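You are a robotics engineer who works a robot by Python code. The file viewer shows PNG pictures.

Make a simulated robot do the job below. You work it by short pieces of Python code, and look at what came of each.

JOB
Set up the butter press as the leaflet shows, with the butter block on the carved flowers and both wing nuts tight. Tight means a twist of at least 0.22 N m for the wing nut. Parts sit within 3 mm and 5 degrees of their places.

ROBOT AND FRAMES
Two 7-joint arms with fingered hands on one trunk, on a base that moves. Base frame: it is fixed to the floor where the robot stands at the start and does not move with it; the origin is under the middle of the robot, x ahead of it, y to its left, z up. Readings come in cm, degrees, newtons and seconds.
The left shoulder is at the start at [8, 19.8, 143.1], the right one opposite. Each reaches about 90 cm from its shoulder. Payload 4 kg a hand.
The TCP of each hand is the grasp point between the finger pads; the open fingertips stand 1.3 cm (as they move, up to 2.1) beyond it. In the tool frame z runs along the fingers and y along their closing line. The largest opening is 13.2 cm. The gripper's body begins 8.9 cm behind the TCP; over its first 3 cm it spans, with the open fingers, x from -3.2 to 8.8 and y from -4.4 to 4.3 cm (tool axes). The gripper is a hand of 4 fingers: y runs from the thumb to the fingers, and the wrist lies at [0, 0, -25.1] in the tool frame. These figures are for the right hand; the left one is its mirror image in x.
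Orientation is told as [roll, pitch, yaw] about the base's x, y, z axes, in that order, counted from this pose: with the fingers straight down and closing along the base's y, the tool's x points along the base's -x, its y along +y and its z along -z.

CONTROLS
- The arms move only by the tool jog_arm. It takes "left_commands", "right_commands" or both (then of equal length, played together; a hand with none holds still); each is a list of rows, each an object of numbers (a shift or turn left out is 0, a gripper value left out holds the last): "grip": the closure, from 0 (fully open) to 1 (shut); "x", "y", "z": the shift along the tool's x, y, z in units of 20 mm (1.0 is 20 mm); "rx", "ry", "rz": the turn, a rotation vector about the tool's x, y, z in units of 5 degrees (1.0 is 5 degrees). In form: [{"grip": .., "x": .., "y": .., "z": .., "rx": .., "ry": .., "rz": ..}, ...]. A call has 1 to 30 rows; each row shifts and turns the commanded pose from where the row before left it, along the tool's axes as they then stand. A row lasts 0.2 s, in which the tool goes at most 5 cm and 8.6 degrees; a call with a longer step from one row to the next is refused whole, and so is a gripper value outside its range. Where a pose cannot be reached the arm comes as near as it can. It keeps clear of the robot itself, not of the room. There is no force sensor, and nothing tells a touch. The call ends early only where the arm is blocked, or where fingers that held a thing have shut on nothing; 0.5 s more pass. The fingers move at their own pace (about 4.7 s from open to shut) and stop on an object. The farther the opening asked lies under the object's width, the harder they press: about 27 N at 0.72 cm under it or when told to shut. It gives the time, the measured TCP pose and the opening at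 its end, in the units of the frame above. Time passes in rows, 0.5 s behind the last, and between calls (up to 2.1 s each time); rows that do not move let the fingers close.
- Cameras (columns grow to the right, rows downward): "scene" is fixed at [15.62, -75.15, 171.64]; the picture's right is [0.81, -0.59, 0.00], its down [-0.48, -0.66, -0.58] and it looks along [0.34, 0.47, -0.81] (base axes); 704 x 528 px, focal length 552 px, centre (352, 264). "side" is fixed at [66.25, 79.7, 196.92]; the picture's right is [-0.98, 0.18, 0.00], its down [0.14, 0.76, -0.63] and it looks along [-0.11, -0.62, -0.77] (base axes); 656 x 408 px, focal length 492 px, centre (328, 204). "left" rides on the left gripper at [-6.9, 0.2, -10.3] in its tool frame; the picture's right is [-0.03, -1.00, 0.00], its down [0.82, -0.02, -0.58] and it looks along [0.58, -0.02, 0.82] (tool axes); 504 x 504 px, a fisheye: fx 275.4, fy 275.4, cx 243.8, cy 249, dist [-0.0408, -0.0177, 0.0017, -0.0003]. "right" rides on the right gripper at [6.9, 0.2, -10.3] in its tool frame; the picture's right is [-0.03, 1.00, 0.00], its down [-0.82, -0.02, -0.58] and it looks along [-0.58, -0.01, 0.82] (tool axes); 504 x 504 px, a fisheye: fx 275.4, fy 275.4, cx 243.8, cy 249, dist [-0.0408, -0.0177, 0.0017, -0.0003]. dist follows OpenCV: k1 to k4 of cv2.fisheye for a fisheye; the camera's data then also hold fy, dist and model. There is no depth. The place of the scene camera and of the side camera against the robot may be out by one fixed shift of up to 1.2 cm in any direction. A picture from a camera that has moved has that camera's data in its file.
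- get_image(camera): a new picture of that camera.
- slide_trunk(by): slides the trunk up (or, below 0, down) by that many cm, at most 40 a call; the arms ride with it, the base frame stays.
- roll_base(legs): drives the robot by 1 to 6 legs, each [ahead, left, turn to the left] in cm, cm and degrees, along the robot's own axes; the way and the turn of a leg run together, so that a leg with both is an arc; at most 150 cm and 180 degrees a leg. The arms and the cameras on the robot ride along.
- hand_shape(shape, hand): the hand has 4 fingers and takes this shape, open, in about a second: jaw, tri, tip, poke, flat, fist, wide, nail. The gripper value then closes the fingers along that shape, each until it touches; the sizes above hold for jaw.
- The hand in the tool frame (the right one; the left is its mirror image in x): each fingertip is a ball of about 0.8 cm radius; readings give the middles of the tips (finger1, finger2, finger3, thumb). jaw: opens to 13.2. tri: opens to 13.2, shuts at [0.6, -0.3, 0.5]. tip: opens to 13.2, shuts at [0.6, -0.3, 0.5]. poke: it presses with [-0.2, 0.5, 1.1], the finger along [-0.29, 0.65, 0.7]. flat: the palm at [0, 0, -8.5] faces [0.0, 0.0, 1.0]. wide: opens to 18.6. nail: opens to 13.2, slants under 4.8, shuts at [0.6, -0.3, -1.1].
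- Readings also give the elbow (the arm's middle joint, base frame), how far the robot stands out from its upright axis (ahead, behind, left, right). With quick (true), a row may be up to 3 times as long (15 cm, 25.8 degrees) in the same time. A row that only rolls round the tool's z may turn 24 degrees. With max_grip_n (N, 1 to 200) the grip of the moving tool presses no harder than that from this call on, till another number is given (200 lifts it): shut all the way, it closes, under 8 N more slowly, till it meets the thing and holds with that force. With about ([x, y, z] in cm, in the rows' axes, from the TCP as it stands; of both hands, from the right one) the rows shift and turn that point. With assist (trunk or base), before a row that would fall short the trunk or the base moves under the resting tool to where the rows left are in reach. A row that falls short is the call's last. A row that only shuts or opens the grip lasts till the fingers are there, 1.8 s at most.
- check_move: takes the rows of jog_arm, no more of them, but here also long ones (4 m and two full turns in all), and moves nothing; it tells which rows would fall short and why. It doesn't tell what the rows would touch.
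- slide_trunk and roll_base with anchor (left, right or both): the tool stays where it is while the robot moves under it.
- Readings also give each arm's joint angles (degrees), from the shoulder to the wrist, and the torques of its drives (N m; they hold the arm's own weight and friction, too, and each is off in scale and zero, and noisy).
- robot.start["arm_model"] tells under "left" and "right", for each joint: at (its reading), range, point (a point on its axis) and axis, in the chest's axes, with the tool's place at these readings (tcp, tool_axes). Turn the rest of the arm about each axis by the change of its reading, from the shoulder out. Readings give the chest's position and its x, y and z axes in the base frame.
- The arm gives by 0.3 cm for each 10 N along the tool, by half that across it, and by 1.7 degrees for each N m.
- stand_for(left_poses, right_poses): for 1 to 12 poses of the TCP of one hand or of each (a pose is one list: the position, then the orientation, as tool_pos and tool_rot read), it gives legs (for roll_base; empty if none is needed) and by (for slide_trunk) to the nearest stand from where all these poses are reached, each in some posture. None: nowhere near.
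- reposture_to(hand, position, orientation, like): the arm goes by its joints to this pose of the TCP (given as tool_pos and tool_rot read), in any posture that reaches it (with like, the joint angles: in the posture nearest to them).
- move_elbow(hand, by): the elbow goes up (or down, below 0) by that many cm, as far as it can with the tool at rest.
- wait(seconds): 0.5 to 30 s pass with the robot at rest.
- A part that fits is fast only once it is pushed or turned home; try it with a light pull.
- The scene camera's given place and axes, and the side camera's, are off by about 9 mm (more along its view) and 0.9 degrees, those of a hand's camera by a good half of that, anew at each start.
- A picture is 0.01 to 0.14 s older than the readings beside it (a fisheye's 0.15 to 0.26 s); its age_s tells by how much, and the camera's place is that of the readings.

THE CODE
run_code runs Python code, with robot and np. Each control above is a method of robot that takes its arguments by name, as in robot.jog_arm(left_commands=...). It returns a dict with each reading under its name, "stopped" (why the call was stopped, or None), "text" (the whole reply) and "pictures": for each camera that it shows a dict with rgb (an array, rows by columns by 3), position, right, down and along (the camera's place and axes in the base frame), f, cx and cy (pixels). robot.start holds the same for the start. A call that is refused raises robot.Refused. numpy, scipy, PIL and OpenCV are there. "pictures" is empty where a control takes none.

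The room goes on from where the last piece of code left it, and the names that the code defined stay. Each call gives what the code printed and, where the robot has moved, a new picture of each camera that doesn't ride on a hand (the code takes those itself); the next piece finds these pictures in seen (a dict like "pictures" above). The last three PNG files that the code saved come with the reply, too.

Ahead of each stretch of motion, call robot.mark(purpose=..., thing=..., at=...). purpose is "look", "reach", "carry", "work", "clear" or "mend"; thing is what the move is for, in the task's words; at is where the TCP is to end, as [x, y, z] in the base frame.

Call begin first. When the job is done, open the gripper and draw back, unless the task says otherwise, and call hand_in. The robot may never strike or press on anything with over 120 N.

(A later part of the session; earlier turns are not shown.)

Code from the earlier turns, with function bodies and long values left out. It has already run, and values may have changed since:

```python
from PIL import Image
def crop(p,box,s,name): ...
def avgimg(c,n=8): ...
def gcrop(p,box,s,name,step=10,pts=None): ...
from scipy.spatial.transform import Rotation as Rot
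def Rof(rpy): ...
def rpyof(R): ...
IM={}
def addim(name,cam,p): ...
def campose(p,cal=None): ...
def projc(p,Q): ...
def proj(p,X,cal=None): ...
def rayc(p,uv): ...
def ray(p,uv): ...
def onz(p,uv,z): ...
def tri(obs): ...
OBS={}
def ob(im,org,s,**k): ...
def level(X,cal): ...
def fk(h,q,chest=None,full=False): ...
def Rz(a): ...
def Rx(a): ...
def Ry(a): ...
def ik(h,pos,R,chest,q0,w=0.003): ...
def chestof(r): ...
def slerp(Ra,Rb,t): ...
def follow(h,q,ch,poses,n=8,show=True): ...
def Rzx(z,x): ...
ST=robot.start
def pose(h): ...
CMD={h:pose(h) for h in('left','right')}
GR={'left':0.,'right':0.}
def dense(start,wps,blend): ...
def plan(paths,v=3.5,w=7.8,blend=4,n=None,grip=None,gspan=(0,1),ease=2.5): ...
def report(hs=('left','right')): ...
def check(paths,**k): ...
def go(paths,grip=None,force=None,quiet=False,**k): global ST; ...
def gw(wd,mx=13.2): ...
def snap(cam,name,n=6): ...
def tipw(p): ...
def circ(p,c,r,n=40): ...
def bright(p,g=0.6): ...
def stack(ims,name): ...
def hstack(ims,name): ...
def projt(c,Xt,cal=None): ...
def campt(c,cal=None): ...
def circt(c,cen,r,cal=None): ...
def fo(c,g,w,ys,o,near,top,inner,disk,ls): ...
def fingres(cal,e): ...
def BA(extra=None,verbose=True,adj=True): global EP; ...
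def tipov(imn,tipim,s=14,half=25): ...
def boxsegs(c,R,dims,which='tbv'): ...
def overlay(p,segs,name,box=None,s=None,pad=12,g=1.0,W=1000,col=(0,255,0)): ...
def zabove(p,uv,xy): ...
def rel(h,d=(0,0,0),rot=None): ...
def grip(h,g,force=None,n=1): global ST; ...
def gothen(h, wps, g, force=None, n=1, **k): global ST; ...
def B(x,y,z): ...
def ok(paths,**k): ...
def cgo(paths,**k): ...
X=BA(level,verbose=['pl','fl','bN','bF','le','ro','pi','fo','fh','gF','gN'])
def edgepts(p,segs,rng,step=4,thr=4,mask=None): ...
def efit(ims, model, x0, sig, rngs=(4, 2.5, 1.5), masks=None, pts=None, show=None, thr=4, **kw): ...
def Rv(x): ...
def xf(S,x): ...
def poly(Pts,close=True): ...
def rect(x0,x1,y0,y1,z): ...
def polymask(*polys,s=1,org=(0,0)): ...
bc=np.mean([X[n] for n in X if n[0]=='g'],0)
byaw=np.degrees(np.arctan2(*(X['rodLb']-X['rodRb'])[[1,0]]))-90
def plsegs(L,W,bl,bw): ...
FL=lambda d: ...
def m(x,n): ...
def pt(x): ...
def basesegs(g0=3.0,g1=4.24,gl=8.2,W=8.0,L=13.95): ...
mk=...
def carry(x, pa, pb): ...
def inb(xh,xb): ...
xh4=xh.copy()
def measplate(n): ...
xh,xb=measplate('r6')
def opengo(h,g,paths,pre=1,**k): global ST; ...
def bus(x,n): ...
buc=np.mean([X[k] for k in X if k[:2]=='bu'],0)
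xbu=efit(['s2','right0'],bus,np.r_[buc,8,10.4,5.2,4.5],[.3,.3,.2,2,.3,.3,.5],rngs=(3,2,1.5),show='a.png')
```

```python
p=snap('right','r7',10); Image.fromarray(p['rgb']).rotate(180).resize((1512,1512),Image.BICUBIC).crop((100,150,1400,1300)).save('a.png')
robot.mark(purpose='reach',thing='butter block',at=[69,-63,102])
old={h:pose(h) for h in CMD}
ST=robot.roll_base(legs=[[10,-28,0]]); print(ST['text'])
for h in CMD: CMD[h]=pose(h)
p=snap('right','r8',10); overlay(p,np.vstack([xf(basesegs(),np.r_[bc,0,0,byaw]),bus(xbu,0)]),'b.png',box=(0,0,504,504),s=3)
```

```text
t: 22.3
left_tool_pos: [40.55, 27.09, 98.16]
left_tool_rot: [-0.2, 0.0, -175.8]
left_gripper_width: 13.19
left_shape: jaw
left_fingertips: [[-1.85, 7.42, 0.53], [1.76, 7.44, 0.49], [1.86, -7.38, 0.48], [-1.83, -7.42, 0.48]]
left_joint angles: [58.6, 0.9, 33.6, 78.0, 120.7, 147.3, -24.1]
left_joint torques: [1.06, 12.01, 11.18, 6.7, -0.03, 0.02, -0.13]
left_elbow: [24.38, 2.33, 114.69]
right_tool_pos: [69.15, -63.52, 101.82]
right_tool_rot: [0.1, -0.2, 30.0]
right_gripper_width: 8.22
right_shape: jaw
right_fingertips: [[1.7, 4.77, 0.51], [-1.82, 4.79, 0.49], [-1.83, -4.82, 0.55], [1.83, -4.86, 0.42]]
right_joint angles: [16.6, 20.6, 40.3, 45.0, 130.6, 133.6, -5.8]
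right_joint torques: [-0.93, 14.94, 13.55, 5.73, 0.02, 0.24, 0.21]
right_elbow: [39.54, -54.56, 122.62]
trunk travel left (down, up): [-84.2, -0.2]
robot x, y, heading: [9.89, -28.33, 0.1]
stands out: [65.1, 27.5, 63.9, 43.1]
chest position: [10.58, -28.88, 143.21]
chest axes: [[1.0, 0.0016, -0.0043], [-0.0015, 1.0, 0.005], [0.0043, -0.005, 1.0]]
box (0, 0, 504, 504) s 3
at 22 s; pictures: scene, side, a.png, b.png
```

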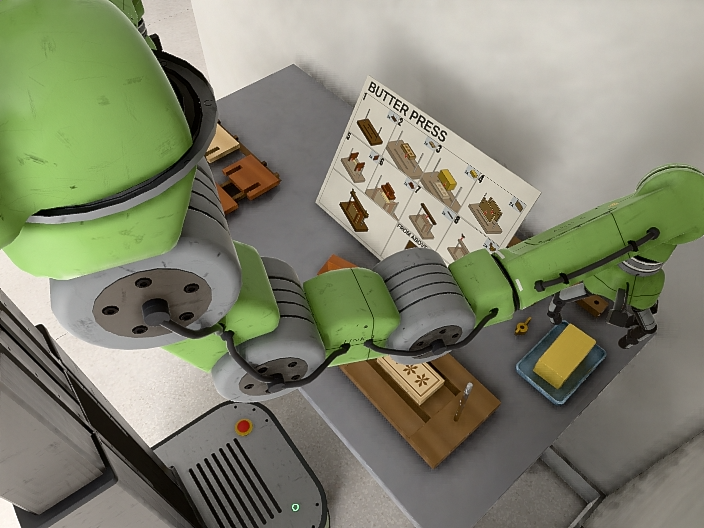

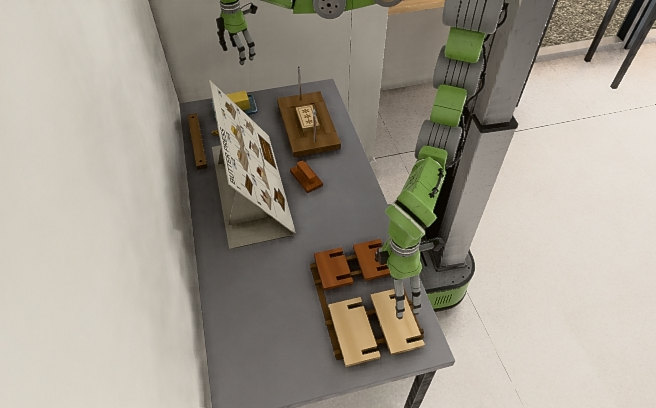

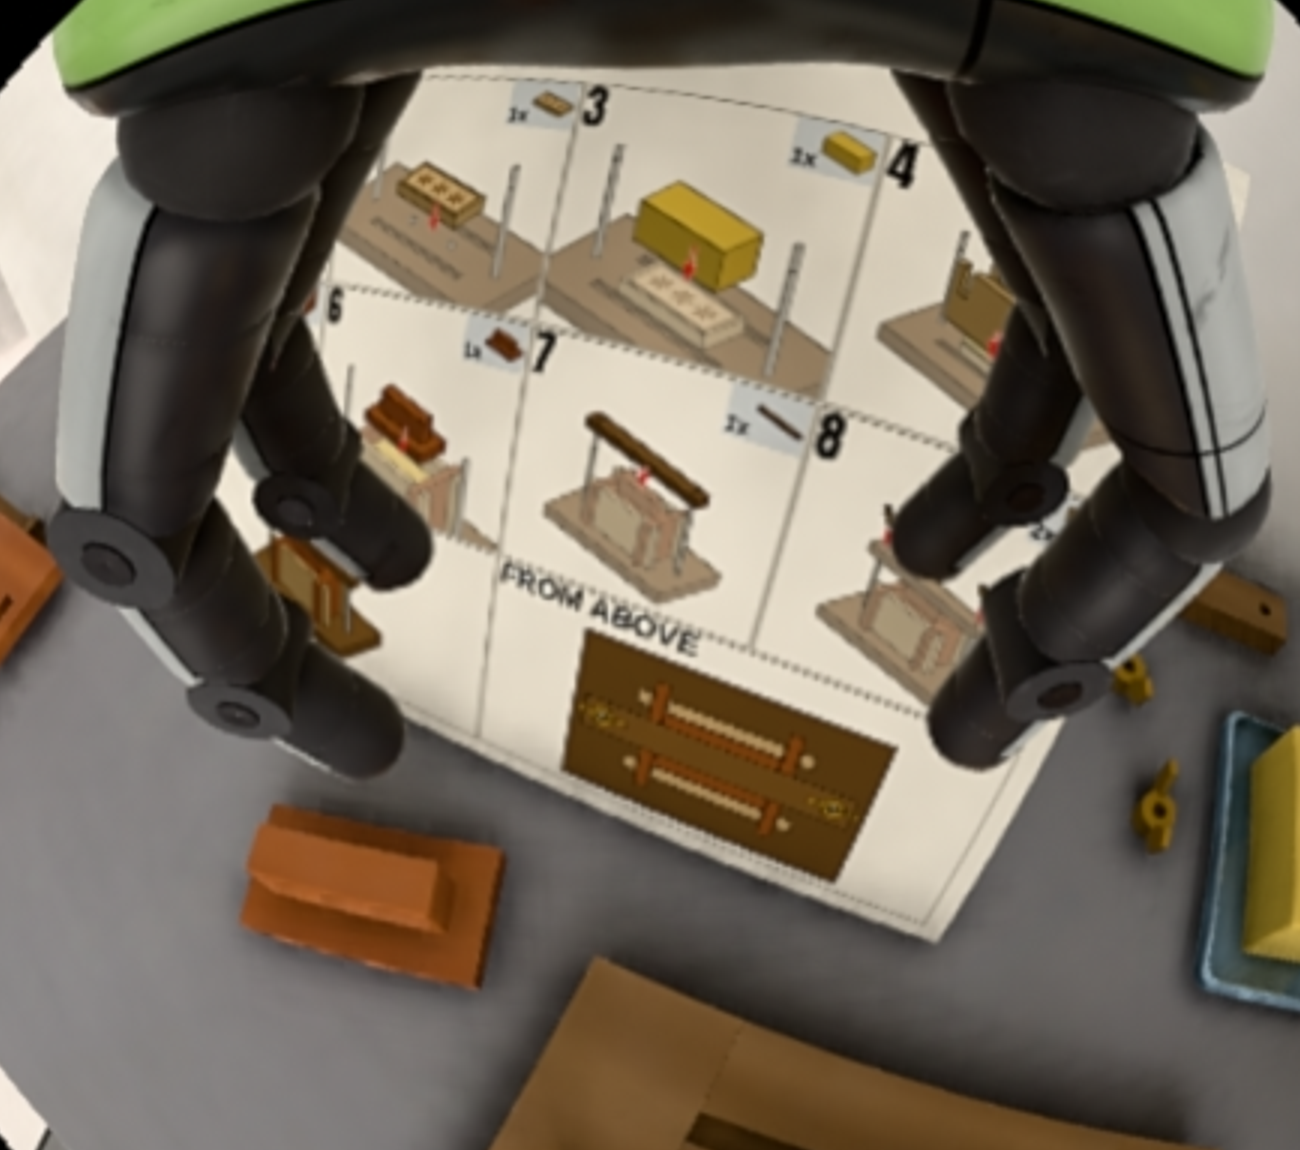

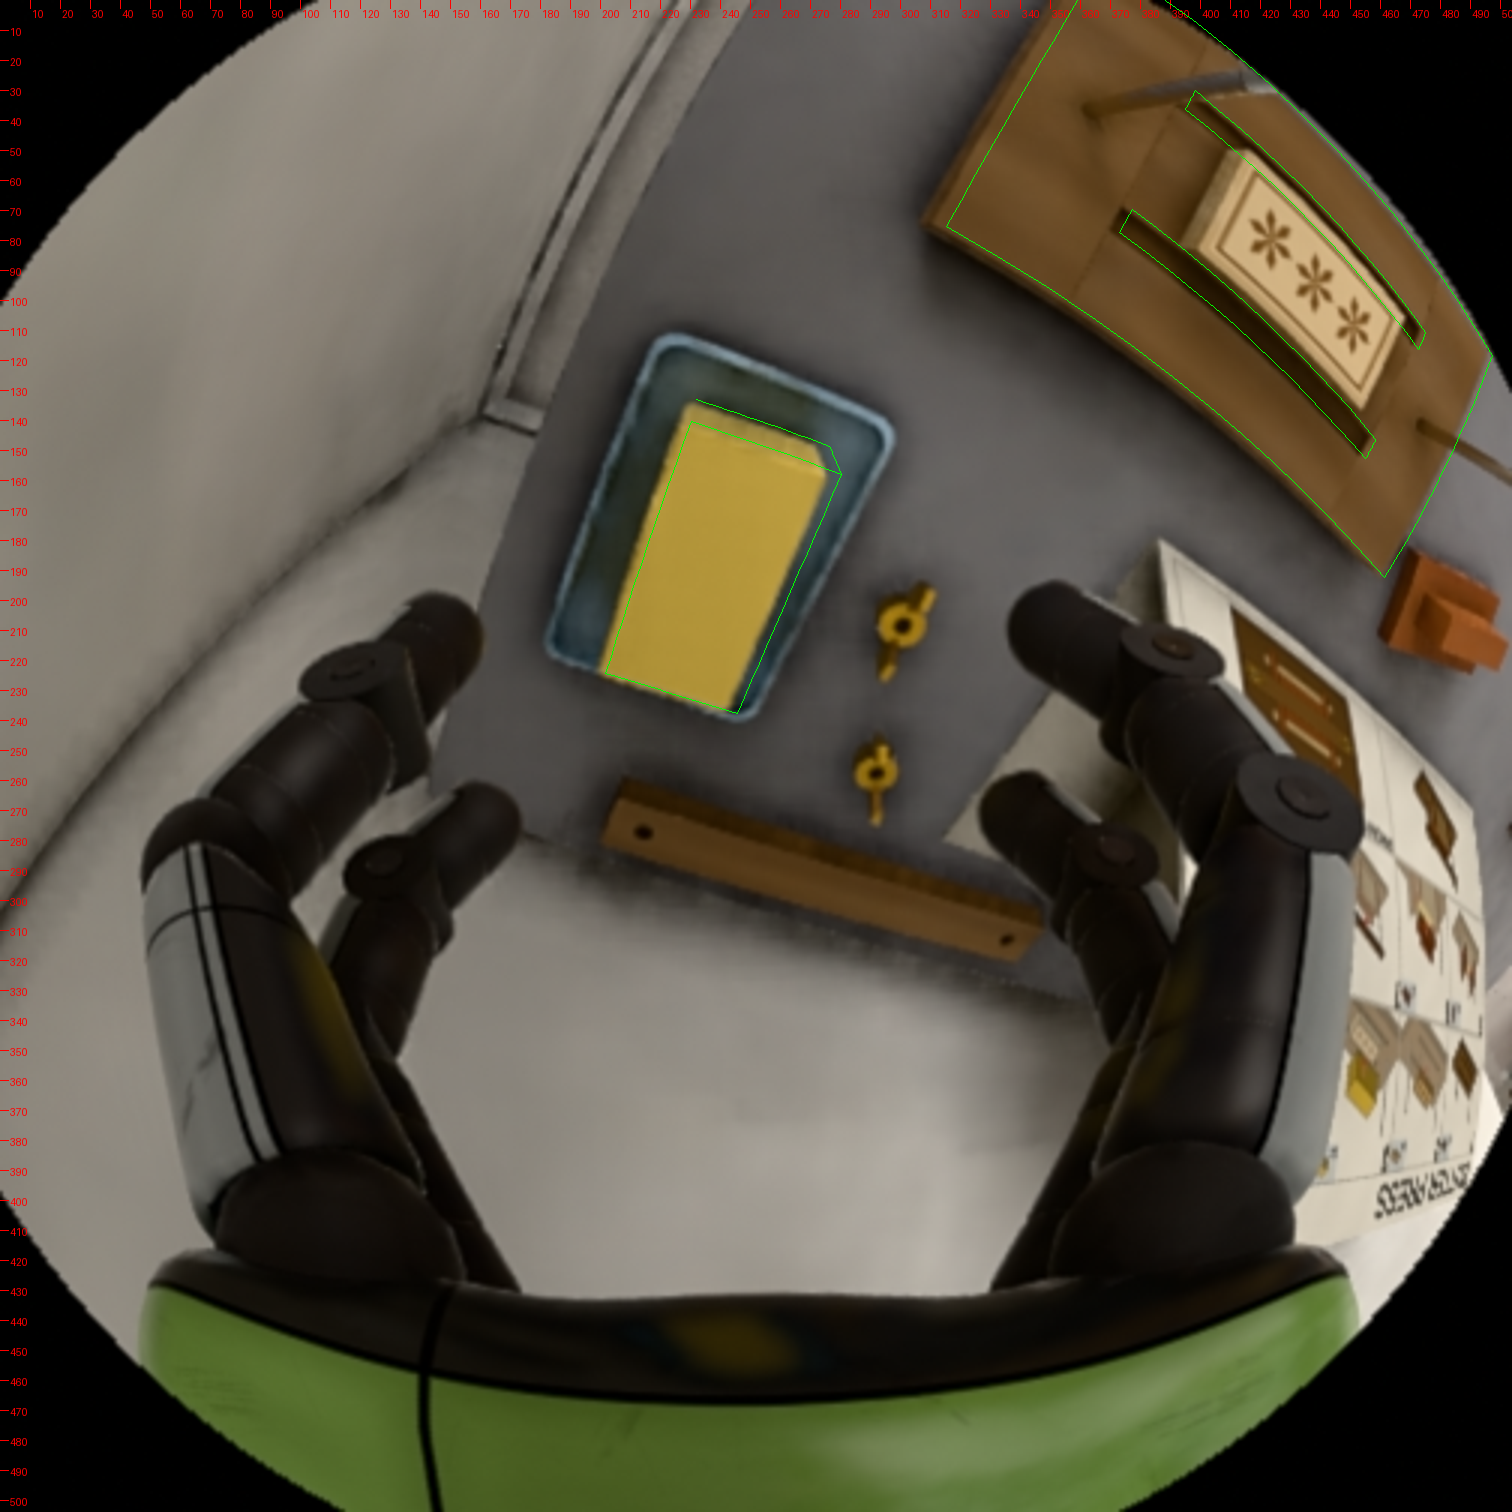

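```python
robot.mark(purpose='reach',thing='butter block',at=[69,-63,95])
ST=robot.slide_trunk(by=-7)
for h in CMD: CMD[h]=pose(h)
report(); print(ST['robot x, y, heading'],ST['chest axes'])
p=snap('right','r9',10); overlay(p,np.vstack([xf(basesegs(),np.r_[bc,0,0,byaw]),bus(xbu,0)]),'b.png',box=(0,0,504,504),s=3)
p=snap('left','l2',6); gcrop(p,(0,0,504,504),2.5,'a.png',pts=proj(p,np.array([X[k] for k in X if k[:2] in('L1','L2','E1','E2')])))
```

```text
left pos [40.24 27.47 90.72] rot [0.1, 0.0, -175.9] err [0. 0. 0.] [0. 0. 0.] w 13.19
   q [58.4, 0.9, 33.3, 78.3, 120.6, 147.3, -23.9] tq [0.67, 11.57, 10.94, 6.96, 0.04, 0.06, -0.08] elb [24.68, 2.61, 107.86]
right pos [ 69.   -63.1   95.08] rot [-0.2, -0.1, 30.0] err [0. 0. 0.] [0. 0. 0.] w 8.22
   q [16.6, 21.2, 39.3, 45.2, 130.8, 133.3, -5.7] tq [0.53, 14.56, 12.85, 5.43, 0.09, -0.01, 0.21] elb [39.49, -54.18, 115.64]
t 23.7 chest [10.53, -28.17, 136.18] stopped None
[9.88, -28.3, 0.1] [[1.0, 0.0015, -0.0024], [-0.0015, 1.0, -0.0001], [0.0024, 0.0001, 1.0]]
box (0, 0, 504, 504) s 3
at 24 s; pictures: scene, side, b.png, a.png
```

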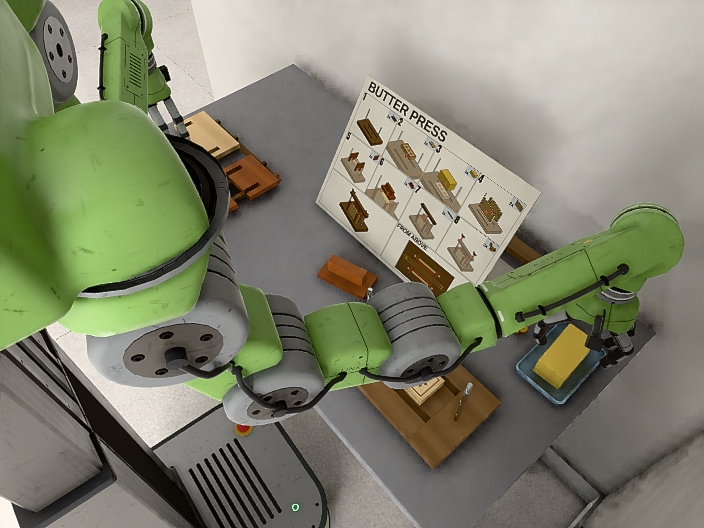

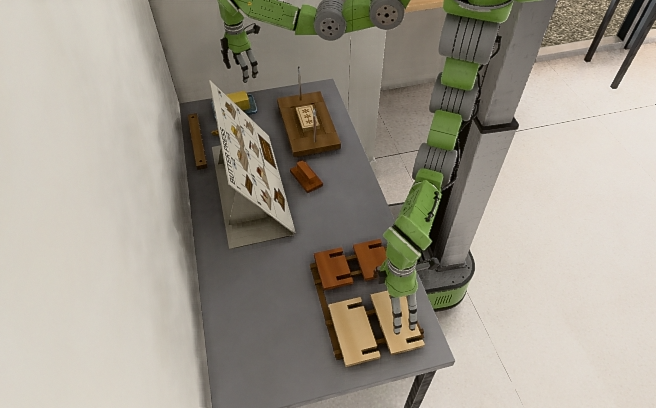

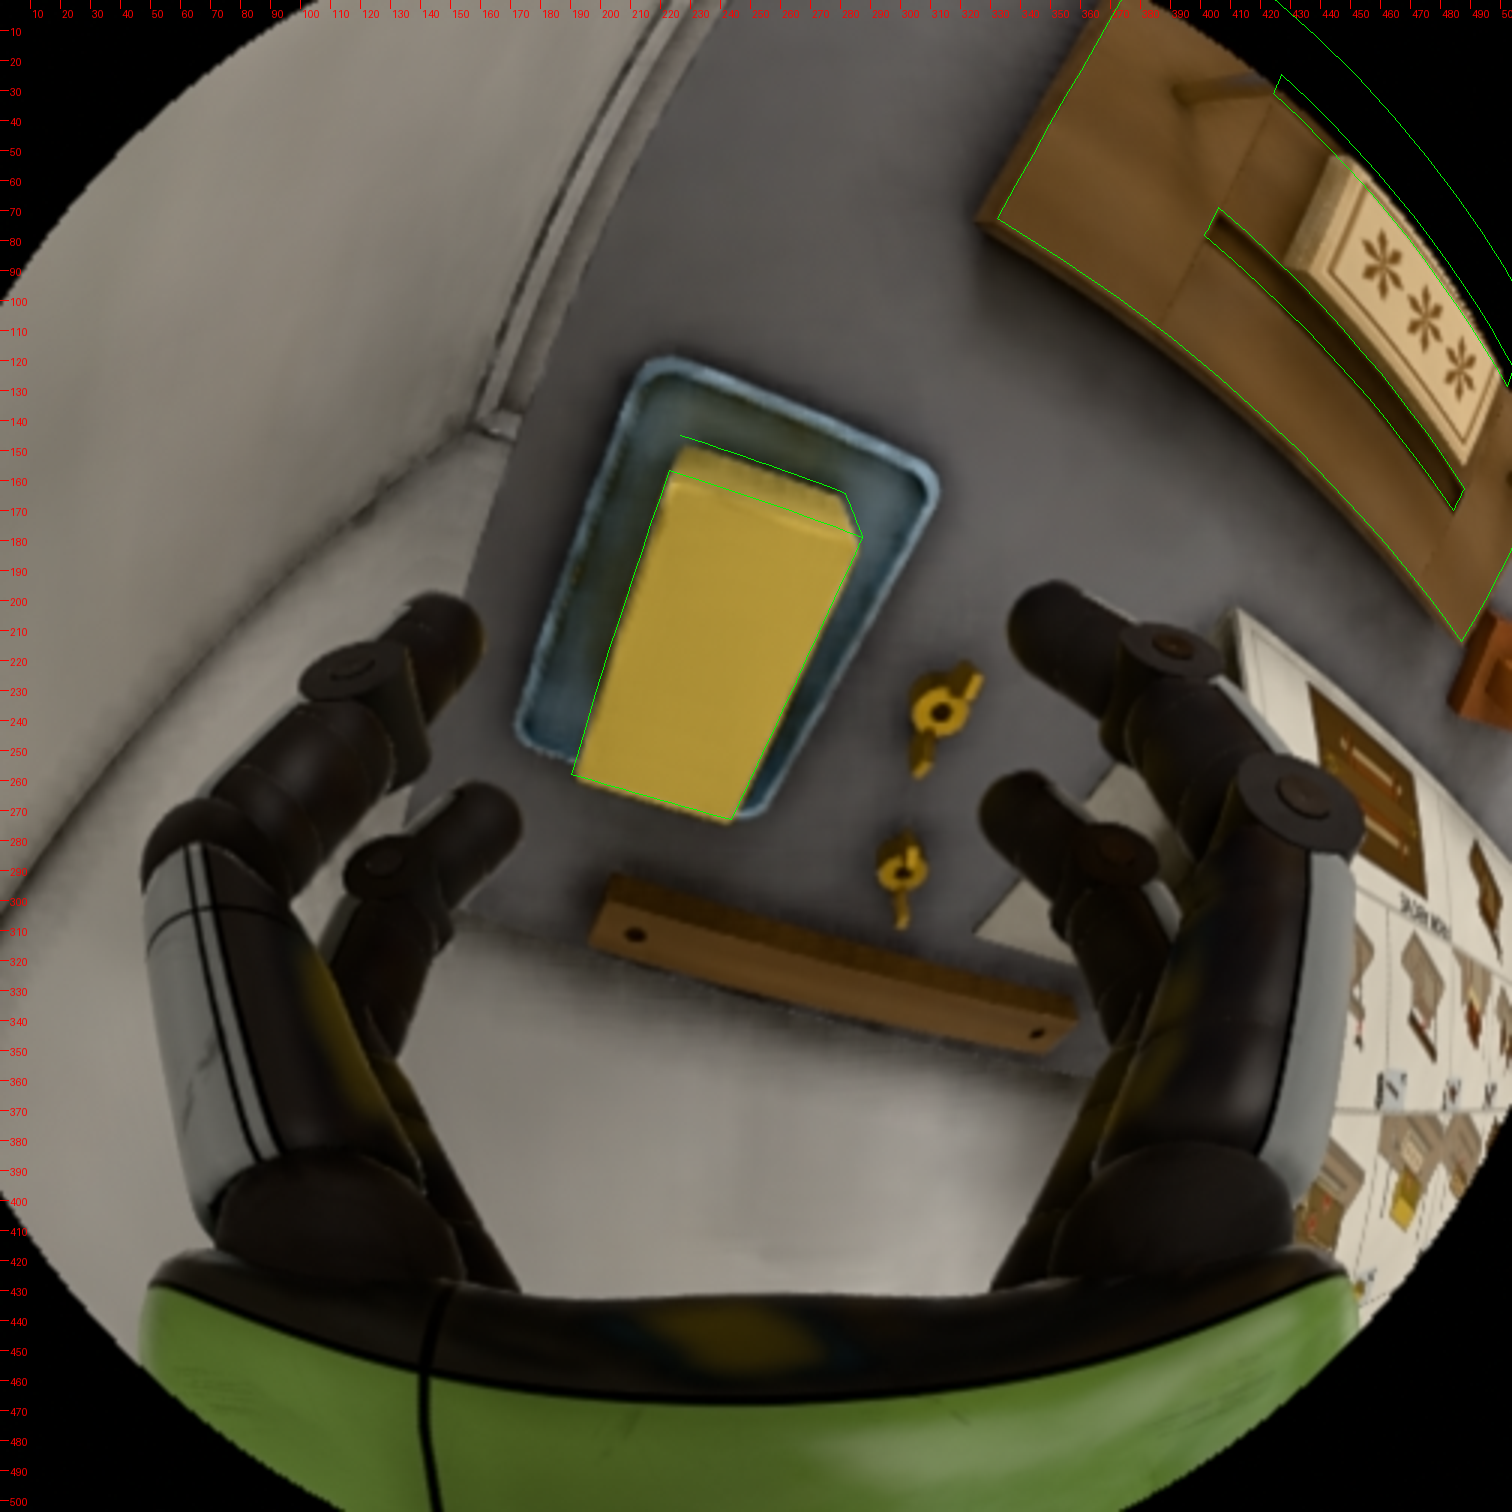

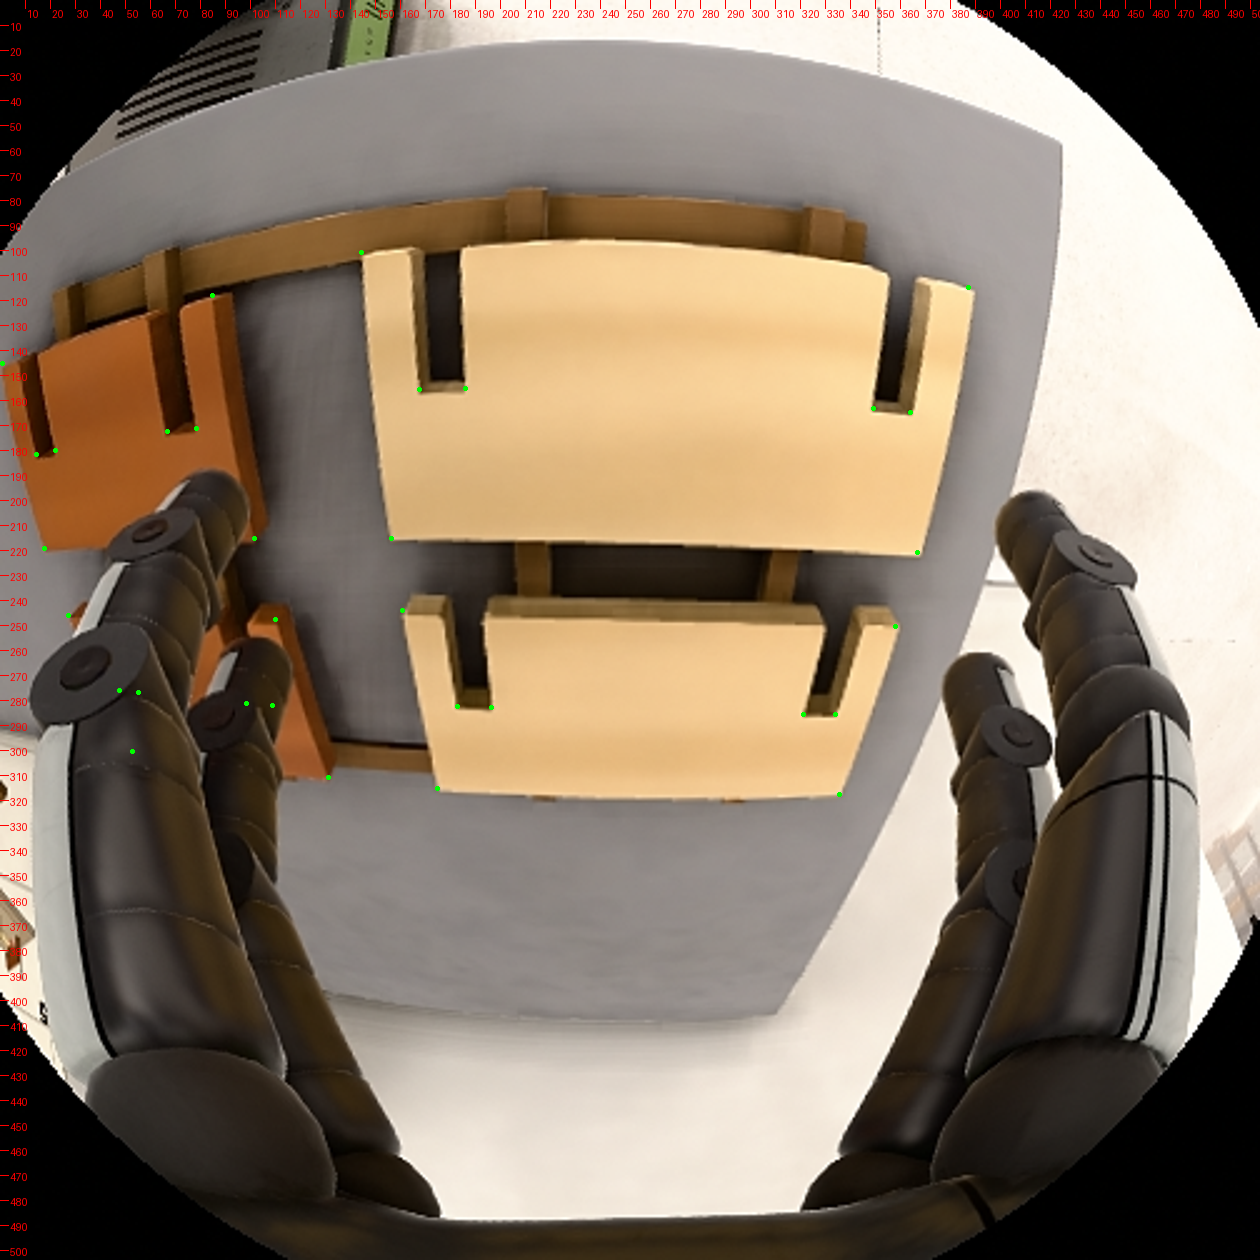

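```python
for k in('buFL','buFR','buNL','buNR','nut1','nut2'): OBS.pop(k)
ob('r8',(0,0),3,barR=(643.5,832),barL=(1007,939.5),nut2=(902.5,625),nut1=(876,772.5),leafR=(1160,539),rodRb=(1093,109),rodLb=(1423,426),f1=(1270,237),f2=(1315,283),f3=(1353,324),foot=(944,840))
ob('r9',(0,0),3,barR=(636,934.5),barL=(1037,1032.5),nut2=(941,712),nut1=(902.5,873),leafR=(1238,608),rodRb=(1183,95),f1=(1383,265),f2=(1425,319),f3=(1460,368),foot=(972,931))
ob('s2',(364,326),10,f1=(579,538),f2=(463,426),f3=(351,315))
ob('scene0',(290,220),4,nut1=(977,305),nut2=(928,429),foot=(912,210))
ob('l2',(0,0),2.5,L2NR=(361,256),L2FR=(392,539),L2FL=(921,554),L2NL=(975,290),L2s4=(419,393),L2s3=(466,391),L2s2=(874,411),L2s1=(911,415),L1NR=(404,614),L1FR=(439,791),L1FL=(841,795),L1NL=(899,626),L1s4=(458,708),L1s3=(492,709),L1s2=(805,716),L1s1=(836,717))
IM['r8']['loose']=10;IM['r9']['loose']=2;IM['l2']['loose']=2
X=BA(level,verbose=['ba','nu','f1','f2','f3','fo','le','ro','L1','L2'])
def bus(x,n):
    L,W,H=x[4:7]; S=rect(-L/2,L/2,-W/2,W/2,0)[:3]+poly([(-L/2,W/2,-H),(-L/2,-W/2,-H)],False)+poly([(-L/2,W/2,-H),(-L/2,W/2,0)],False)
    if n!='s2': S=S+poly([(-L/2,-W/2,-H),(-L/2,-W/2,0)],False)
    if n=='right0': S=[S[0],S[1],S[3],S[5]]+poly([(-L/2,W/2,-H),(L/2,W/2,-H),(L/2,W/2,0)],False)
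    return xf(S,np.r_[x[:3],0,0,x[3]])
xbu=efit(['r9','r8','s2','right0'],bus,xbu,[.3,.3,.3,2,.3,.3,.5],rngs=(4,2,1.5),show='a.png')
```

```text
scene [ 0.39 -0.45 -1.    0.67  0.47  0.5 ] +- [0.19 0.28 0.28 0.12 0.1  0.08]
side [ 0.14  0.38  0.55 -0.38  0.13  0.24] +- [0.35 0.37 0.31 0.13 0.14 0.11]
left [-0.09 -0.01  0.91 -0.26 -0.45 -0.06] +- [0.04 0.17 0.24 0.12 0.13 0.06]
right [-0.16 -0.02 -0.81  0.2  -0.34 -0.17] +- [0.03 0.17 0.24 0.12 0.12 0.06]
EP [-0.11  0.79  0.79  0.92  6.88 -2.35  5.65 -2.19] res [  0.1  -0.    2.2   0.2  -0.7  -0.5  -0.8   0.7   0.3   0.7   0.2   0.6  -1.6   0.3   0.8  -0.8   0.7   0.1   0.9  -0.3  -0.5  -0.2  -1.2   0.8   1.    0.8
  -0.7  -0.1  -0.3   0.7   0.4  -0.4   0.1   1.2 -23.6  -2.1   0.2   0.8   1.2   0.7   0.4  -0.6  -0.6   0.4  -0.2  -0.2  -0.4  -0.    0.2  -0.2]
right0 [ 0.01 -0.02 -0.02 -0.05  0.03 -0.05]
left0 [-0.04  0.    0.03  0.08 -0.09  0.05]
r4 [-0.02 -0.   -0.01 -0.01 -0.06  0.  ]
r1 [-0.13 -0.03  0.12 -0.03 -0.    0.09]
r2 [ 0.02  0.18 -0.11 -0.05 -0.12  0.02]
r8 [ 0.41  0.35  0.19  0.46 -0.03 -0.13]
r9 [-0.01 -0.06  0.01  0.17 -0.08 -0.13]
l1 [-0.02 -0.01 -0.03 -0.02 -0.05 -0.03]
l2 [ 0.   -0.05  0.02 -0.03 -0.05  0.07]
L1FL [54.06 37.98 83.13] {'scene0': 0.1, 'side0': 0.2, 'l1': 0.2, 'l2': 0.2}
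L1FR [55.18 21.79 83.15] {'left0': 0.3, 'scene0': 0.2, 'side0': 0.5, 'l1': 0.2, 'l2': 0.2}
L1NL [45.55 37.31 83.13] {'scene0': 0.3, 'side0': 0.5, 'l2': 0.2}
L1NR [46.62 21.25 83.16] {'left0': 0.8, 'scene0': 1.0, 'side0': 0.4, 'l1': 0.4, 'l2': 0.2}
L1s1 [49.66 36.27 83.16] {'scene0': 0.2, 'side0': 0.5, 'l1': 0.3, 'l2': 0.2}
L1s2 [49.73 35.06 83.15] {'scene0': 0.3, 'side0': 0.5, 'l1': 0.4, 'l2': 0.1}
L1s3 [50.45 24.08 83.13] {'left0': 0.3, 'scene0': 0.2, 'side0': 0.2, 'l1': 0.2, 'l2': 0.3}
L1s4 [50.53 22.85 83.14] {'left0': 0.4, 'scene0': 0.5, 'side0': 0.8, 'l1': 0.5, 'l2': 0.1}
L2FL [42.77 37.15 83.15] {'scene0': 0.1, 'side0': 0.4, 'l2': 0.1}
L2FR [43.99 21.05 83.12] {'left0': 0.7, 'scene0': 0.3, 'side0': 0.3, 'l1': 0.1, 'l2': 0.4}
L2NL [34.35 36.56 83.15] {'scene0': 0.3, 'side0': 0.7, 'l2': 0.2}
L2NR [35.51 20.41 83.15] {'scene0': 0.9, 'side0': 0.5, 'l1': 0.5, 'l2': 0.2}
L2s1 [38.43 35.47 83.15] {'scene0': 0.4, 'side0': 0.3, 'l1': 0.2, 'l2': 0.1}
L2s2 [38.54 34.3  83.14] {'scene0': 1.2, 'side0': 0.5, 'l1': 0.5, 'l2': 0.1}
L2s3 [39.29 23.34 83.14] {'left0': 0.2, 'scene0': 0.0, 'side0': 0.3, 'l1': 0.1, 'l2': 0.0}
L2s4 [39.36 22.07 83.16] {'left0': 0.2, 'scene0': 0.4, 'side0': 0.5, 'l1': 0.1, 'l2': 0.3}
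barL [ 85.9  -36.32  82.18] {'side0': 0.1, 'r8': 0.1, 'r9': 0.1}
barR [ 88.11 -58.17  82.28] {'scene0': 0.2, 'right0': 0.1, 'side0': 0.0, 'r8': 0.1, 'r9': 0.1}
f1 [ 49.41 -50.89  84.81] {'r8': 0.5, 'r9': 0.2, 's2': 0.4}
f2 [ 49.21 -48.03  84.76] {'r8': 0.1, 'r9': 0.1, 's2': 0.1}
f3 [ 48.99 -45.26  84.75] {'r8': 0.1, 'r9': 0.2, 's2': 0.3}
foFL [ 54.28 -17.78  81.86] {'left0': 0.3, 'side0': 0.7, 'r1': 0.1, 'r2': 0.2}
foFR [ 58.19 -27.69  81.96] {'scene0': 1.3, 'left0': 0.2, 'side0': 0.4, 'r4': 0.4}
foNL [ 48.91 -19.88  82.  ] {'scene0': 0.4, 'left0': 0.3, 'side0': 0.4, 'r1': 1.2, 'r2': 0.9, 'r4': 1.0}
foNLb [ 48.93 -19.91  80.56] {'r1': 0.2, 'r2': 0.1}
foNR [ 52.96 -29.86  81.95] {'scene0': 0.7, 'left0': 0.4, 'r4': 0.1}
foot [ 82.65 -43.38  80.21] {'r8': 0.6, 'r9': 0.4, 'scene0': 0.2}
leafL [59.99 -2.99 80.88] {'left0': 0.1, 'scene0': 0.3, 'side0': 1.1, 'r1': 0.1, 'l1': 0.4}
leafR [ 63.15 -45.1   81.05] {'scene0': 0.2, 'right0': 1.6, 'side0': 0.4, 'l1': 0.5, 'r4': 0.5, 'r8': 0.4, 'r9': 0.4}
leafTL [ 75.2   -1.89 106.98] {'scene0': 0.3, 'side0': 0.3}
leafTR [ 78.22 -43.84 107.1 ] {'scene0': 0.0, 'side0': 0.0}
nut1 [ 80.08 -49.78  81.48] {'r8': 0.3, 'r9': 0.3, 'scene0': 0.2}
nut2 [ 72.99 -53.12  81.39] {'r8': 0.2, 'r9': 0.1, 'scene0': 0.0}
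rodLb [ 48.46 -37.09  83.39] {'scene0': 0.4, 'right0': 0.1, 'left0': 0.2, 'r1': 0.1, 'r8': 0.1}
rodLt [ 48.49 -37.06  96.94] {'scene0': 0.6, 'right0': 0.3, 'r1': 0.1}
rodRb [ 49.95 -59.13  83.33] {'scene0': 0.3, 'right0': 0.4, 'side0': 0.3, 'r4': 0.3, 'r8': 0.4, 'r9': 0.3}
rodRt [ 49.93 -59.02  97.11] {'scene0': 0.1, 'side0': 0.1}
fit [73.661, -62.165, 85.264, 8.891, 10.325, 5.382, 4.257] n {'r9': 85, 'r8': 66, 's2': 43, 'right0': 29} medres 0.24 sd [0.02 0.01 0.05 0.11 0.05 0.02 0.09]
box (179, 135, 298, 287) s 6
at 24 s; pictures: a.png
```

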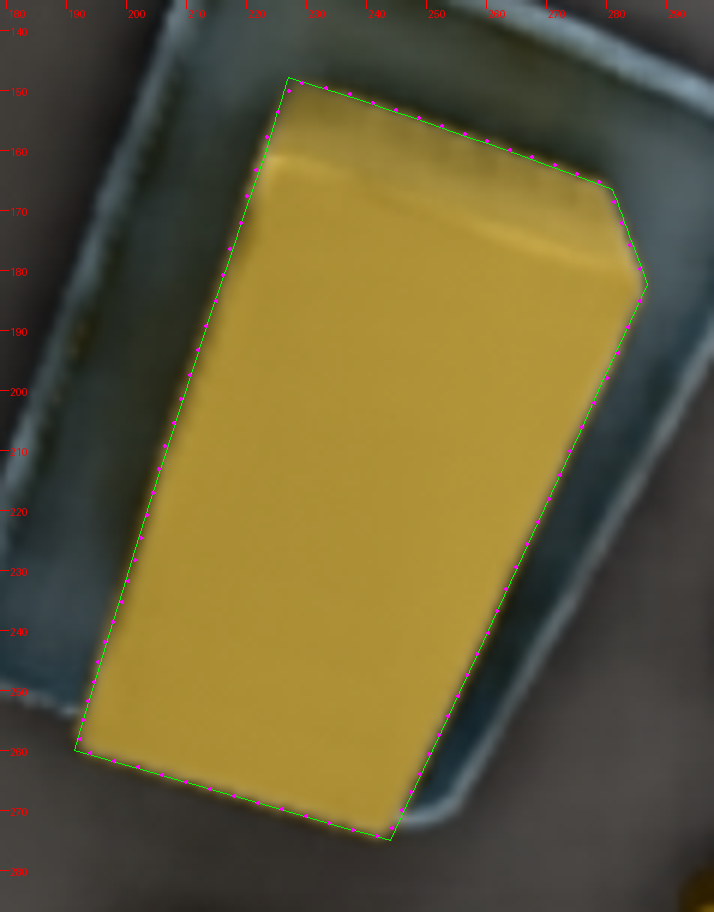

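```python
bc=np.mean([X[n] for n in X if n[0]=='g'],0); byaw=np.degrees(np.arctan2(*(X['rodLb']-X['rodRb'])[[1,0]]))-90; print(bc,byaw)
g=np.r_[xbu[:2],83.8]+Rz(xbu[3])@[.2,0,0]
robot.mark(purpose='reach',thing='butter block',at=list(g))
w=[(g+[0,0,5],Rof([0,0,xbu[3]])),(g,Rof([0,0,xbu[3]]))]
if ok({'right':w},v=2,blend=2.5):
    gothen('right',w,1.0,force=10,v=2,blend=2.5)
    p=snap('right','r10'); overlay(p,bus(xbu,'r'),'a.png',box=(0,0,504,504),s=2.5)
```

```text
[ 49.18 -48.1   83.29] 3.8700923288151614
right pos [ 73.78 -62.2   83.76] rot [0.1, -0.2, 8.7] err [-0.08 -0.07 -0.04] [ 0.13 -0.18 -0.19] w 4.76
   q [14.6, 47.3, 3.6, 30.5, 150.7, 97.3, 37.2] tq [0.92, 17.66, 12.55, 4.97, -0.13, 0.05, 0.19] elb [44.87, -55.11, 117.13]
t 28.6 chest [10.39, -28.19, 136.4] stopped None
   tips [[1.8, 3.44, 0.54], [-1.76, 3.35, 0.5], [-1.78, -3.04, 0.46], [1.79, -3.04, 0.45]]
box (0, 0, 504, 504) s 2.5
at 29 s; pictures: scene, side, a.png
```

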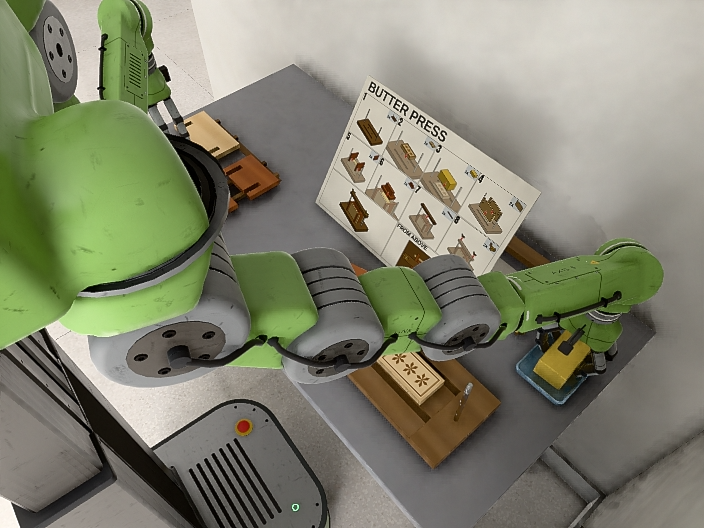

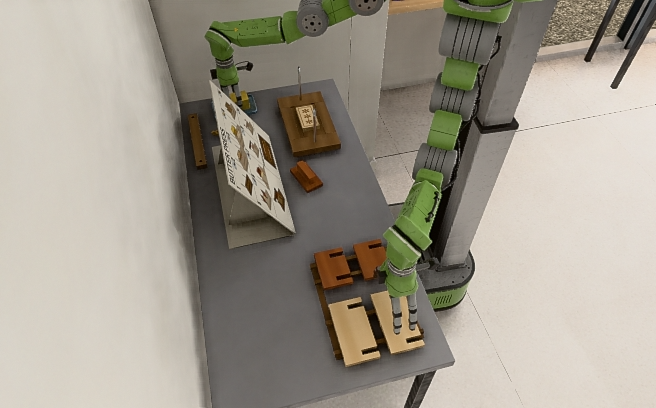

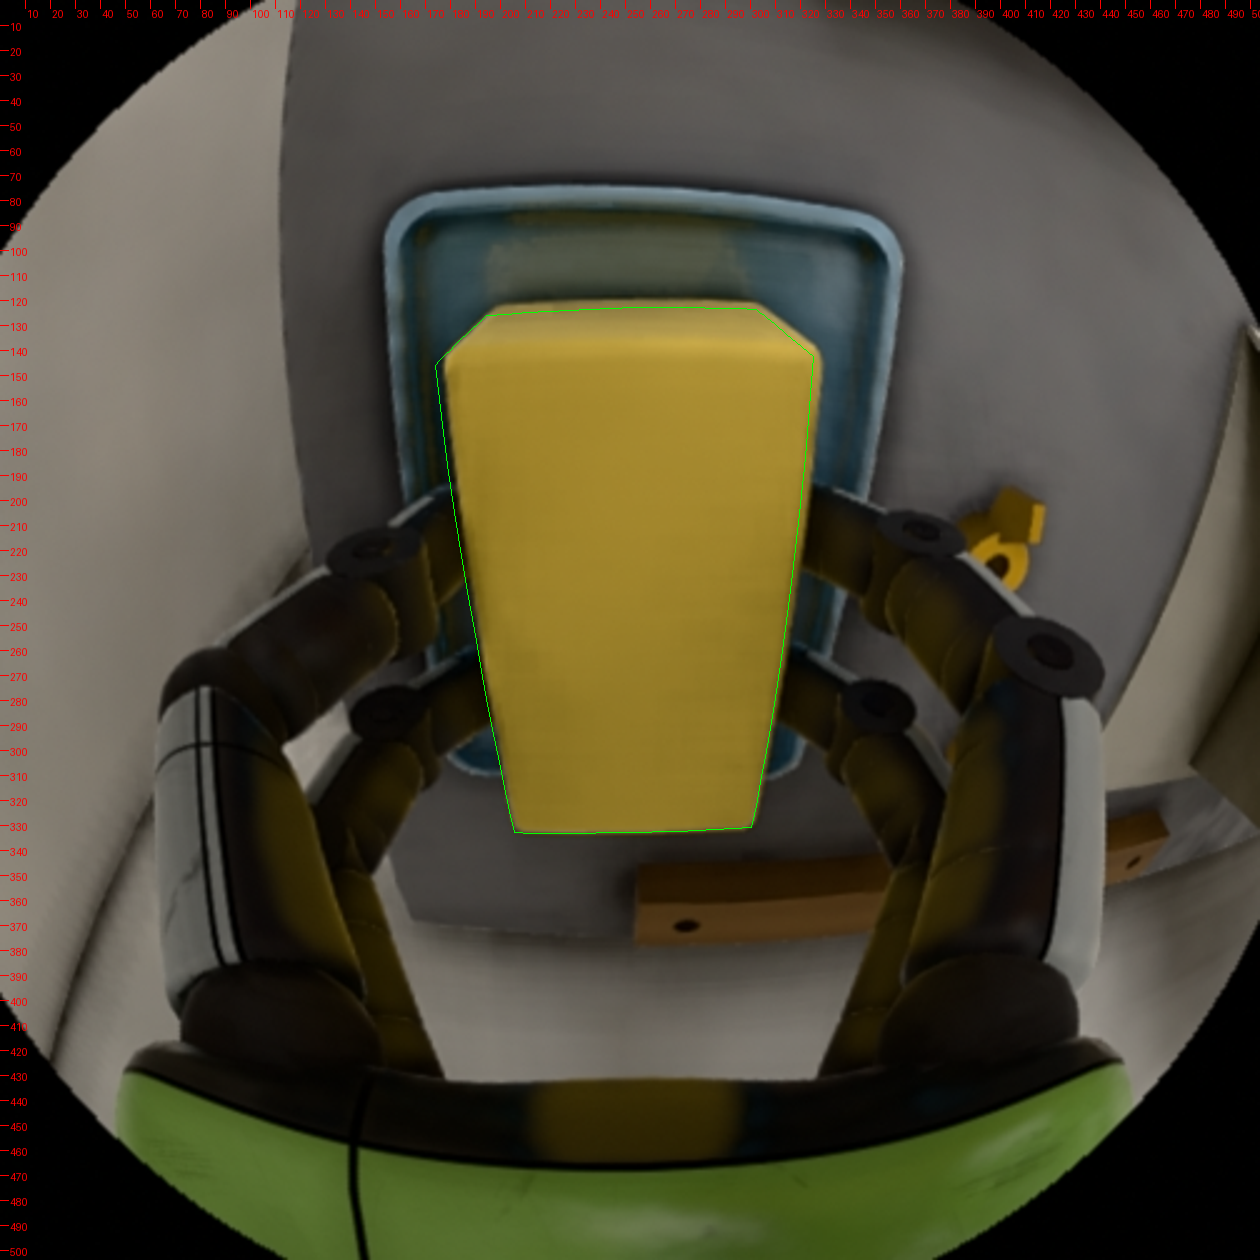

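```python
def trunk(by):
    global ST
    ST=robot.slide_trunk(by=by)
    for h in CMD: CMD[h]=(CMD[h][0]+[0,0,by],CMD[h][1])
    report()
tgt=B(0.1,0.2,6.2)
robot.mark(purpose='carry',thing='butter block',at=list(tgt))
trunk(6.8)
if ST['right_gripper_width']>4:
    cgo({'right':[([64,-56,94],Rof([0,0,62])),(B(8,-.3,10),Rof([0,0,byaw+90])),(B(0.1,.2,9),Rof([0,0,byaw+90])),(tgt,Rof([0,0,byaw+90]))]},blend=4,v=2.5)
p=snap('right','r11'); overlay(p,xf(basesegs(),np.r_[bc,0,0,byaw]),'a.png',box=(0,0,504,400),s=3)
```

```text
left pos [40.48 27.57 97.42] rot [0.0, 0.0, -175.9] err [ 0.24  0.1  -0.1 ] [0.1  0.01 0.  ] w 13.19
   q [58.5, 0.6, 33.9, 78.0, 120.5, 147.4, -24.0] tq [-0.24, 10.46, 11.89, 6.84, -0.14, 0.14, -0.22] elb [24.42, 2.19, 114.46]
right pos [ 73.89 -62.15  90.43] rot [0.1, -0.2, 8.7] err [ 0.03 -0.02 -0.17] [ 0.13 -0.18 -0.19] w 4.8
   q [14.6, 46.2, 5.4, 30.2, 150.5, 97.9, 37.0] tq [0.14, 18.68, 13.37, 6.2, -0.05, 0.18, 0.11] elb [44.66, -54.8, 123.75]
t 30.0 chest [10.43, -28.28, 143.0] stopped None
18 rows
right pos [ 49.24 -47.72  89.38] rot [0.3, 0.0, 93.7] err [-0.02  0.18 -0.11] [-0.02  0.3  -0.17] w 4.77
   q [-0.2, -29.4, 47.8, 80.3, 137.7, 122.5, -45.9] tq [1.11, 4.6, 11.27, 6.19, -0.03, 0.15, 0.1] elb [18.49, -48.13, 113.31]
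t 34.8 chest [10.19, -28.09, 142.86] stopped None
box (0, 0, 504, 400) s 3
at 35 s; pictures: scene, side, a.png
```

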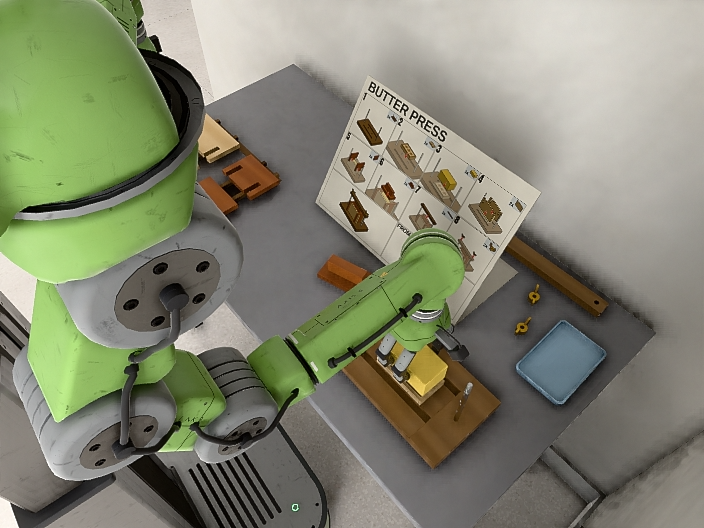

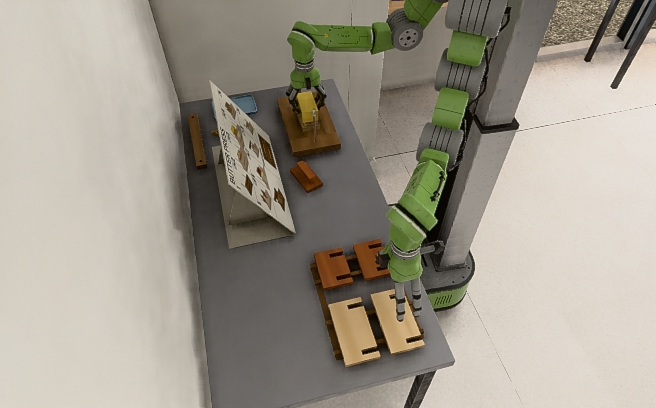

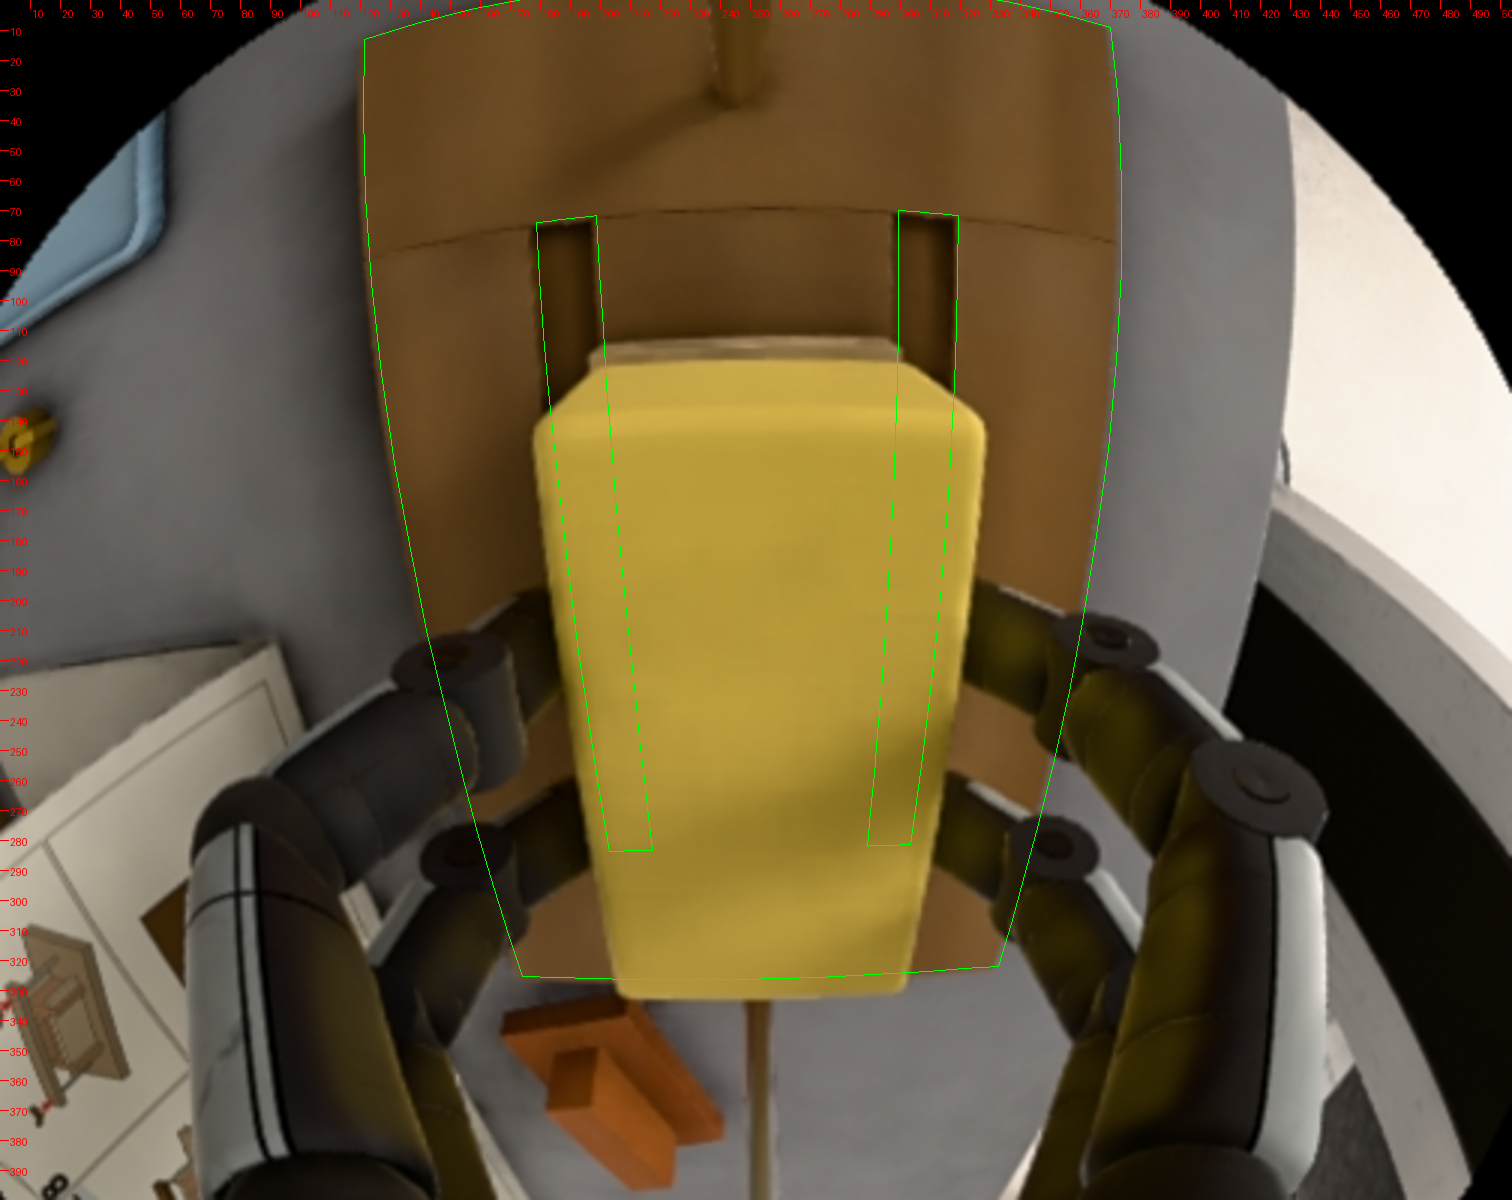

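```python
snap('scene','s3')
mk=polymask([(580,330),(910,330),(1000,420),(985,560),(1350,700),(1350,1200),(1040,1200),(1000,900),(930,900),(915,1005),(605,1005),(590,890),(490,960),(400,1200),(150,1200),(150,800),(380,620),(535,570),(520,420)],s=3)
xb=efit(['r11'],lambda x,n:xf(basesegs(),x),np.r_[bc,0,0,byaw],[.3,.3,.2,.2,.2,1],masks={'r11':mk},rngs=(4,2,1.5))
def bum(x,n):
    L,W,H=x[6:9]; S=rect(-L/2,L/2,-W/2,W/2,0)[:3]+poly([(-L/2,W/2,0),(-L/2,W/2,-H),(-L/2,-W/2,-H),(-L/2,-W/2,0)],False)
    return xf(S,x)
x0=carry(np.r_[xbu[:3],0,0,xbu[3]],'r10','r11')
xh=efit(['r11'],bum,np.r_[x0,10.3,5.32,4.3],[.5,.5,.5,.3,.3,2,.03,.03,.1],rngs=(6,3,2,1.5),show='a.png')
print(inb(xh,xb))
overlay(IM['s3'],np.vstack([boxsegs(xh[:3]-[0,0,2.15],Rv(xh[3:6]),(10.3,5.32,4.3)),boxsegs(B(0,0,.8),Rz(byaw),(5.8,10.8,1.6),'t')]),'b.png')
```

```text
fit [49.288, -48.044, 83.33, 0.188, -0.341, 3.813] n {'r11': 168} medres 0.15 sd [0.01 0.01 0.01 0.06 0.13 0.05]
fit [49.25, -48.189, 90.968, -0.023, 0.096, 93.437, 10.29, 5.335, 4.796] n {'r11': 159} medres 0.13 sd [0.01 0.03 0.04 0.24 0.16 0.05 0.05 0.03 0.1 ]
box (165, 107, 341, 345) s 4
(array([-0.  , -0.12,  7.64]), array([ 0.32,  0.29, 89.62]))
box (365, 310, 460, 413) s 9
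at 35 s; pictures: a.png, b.png
```

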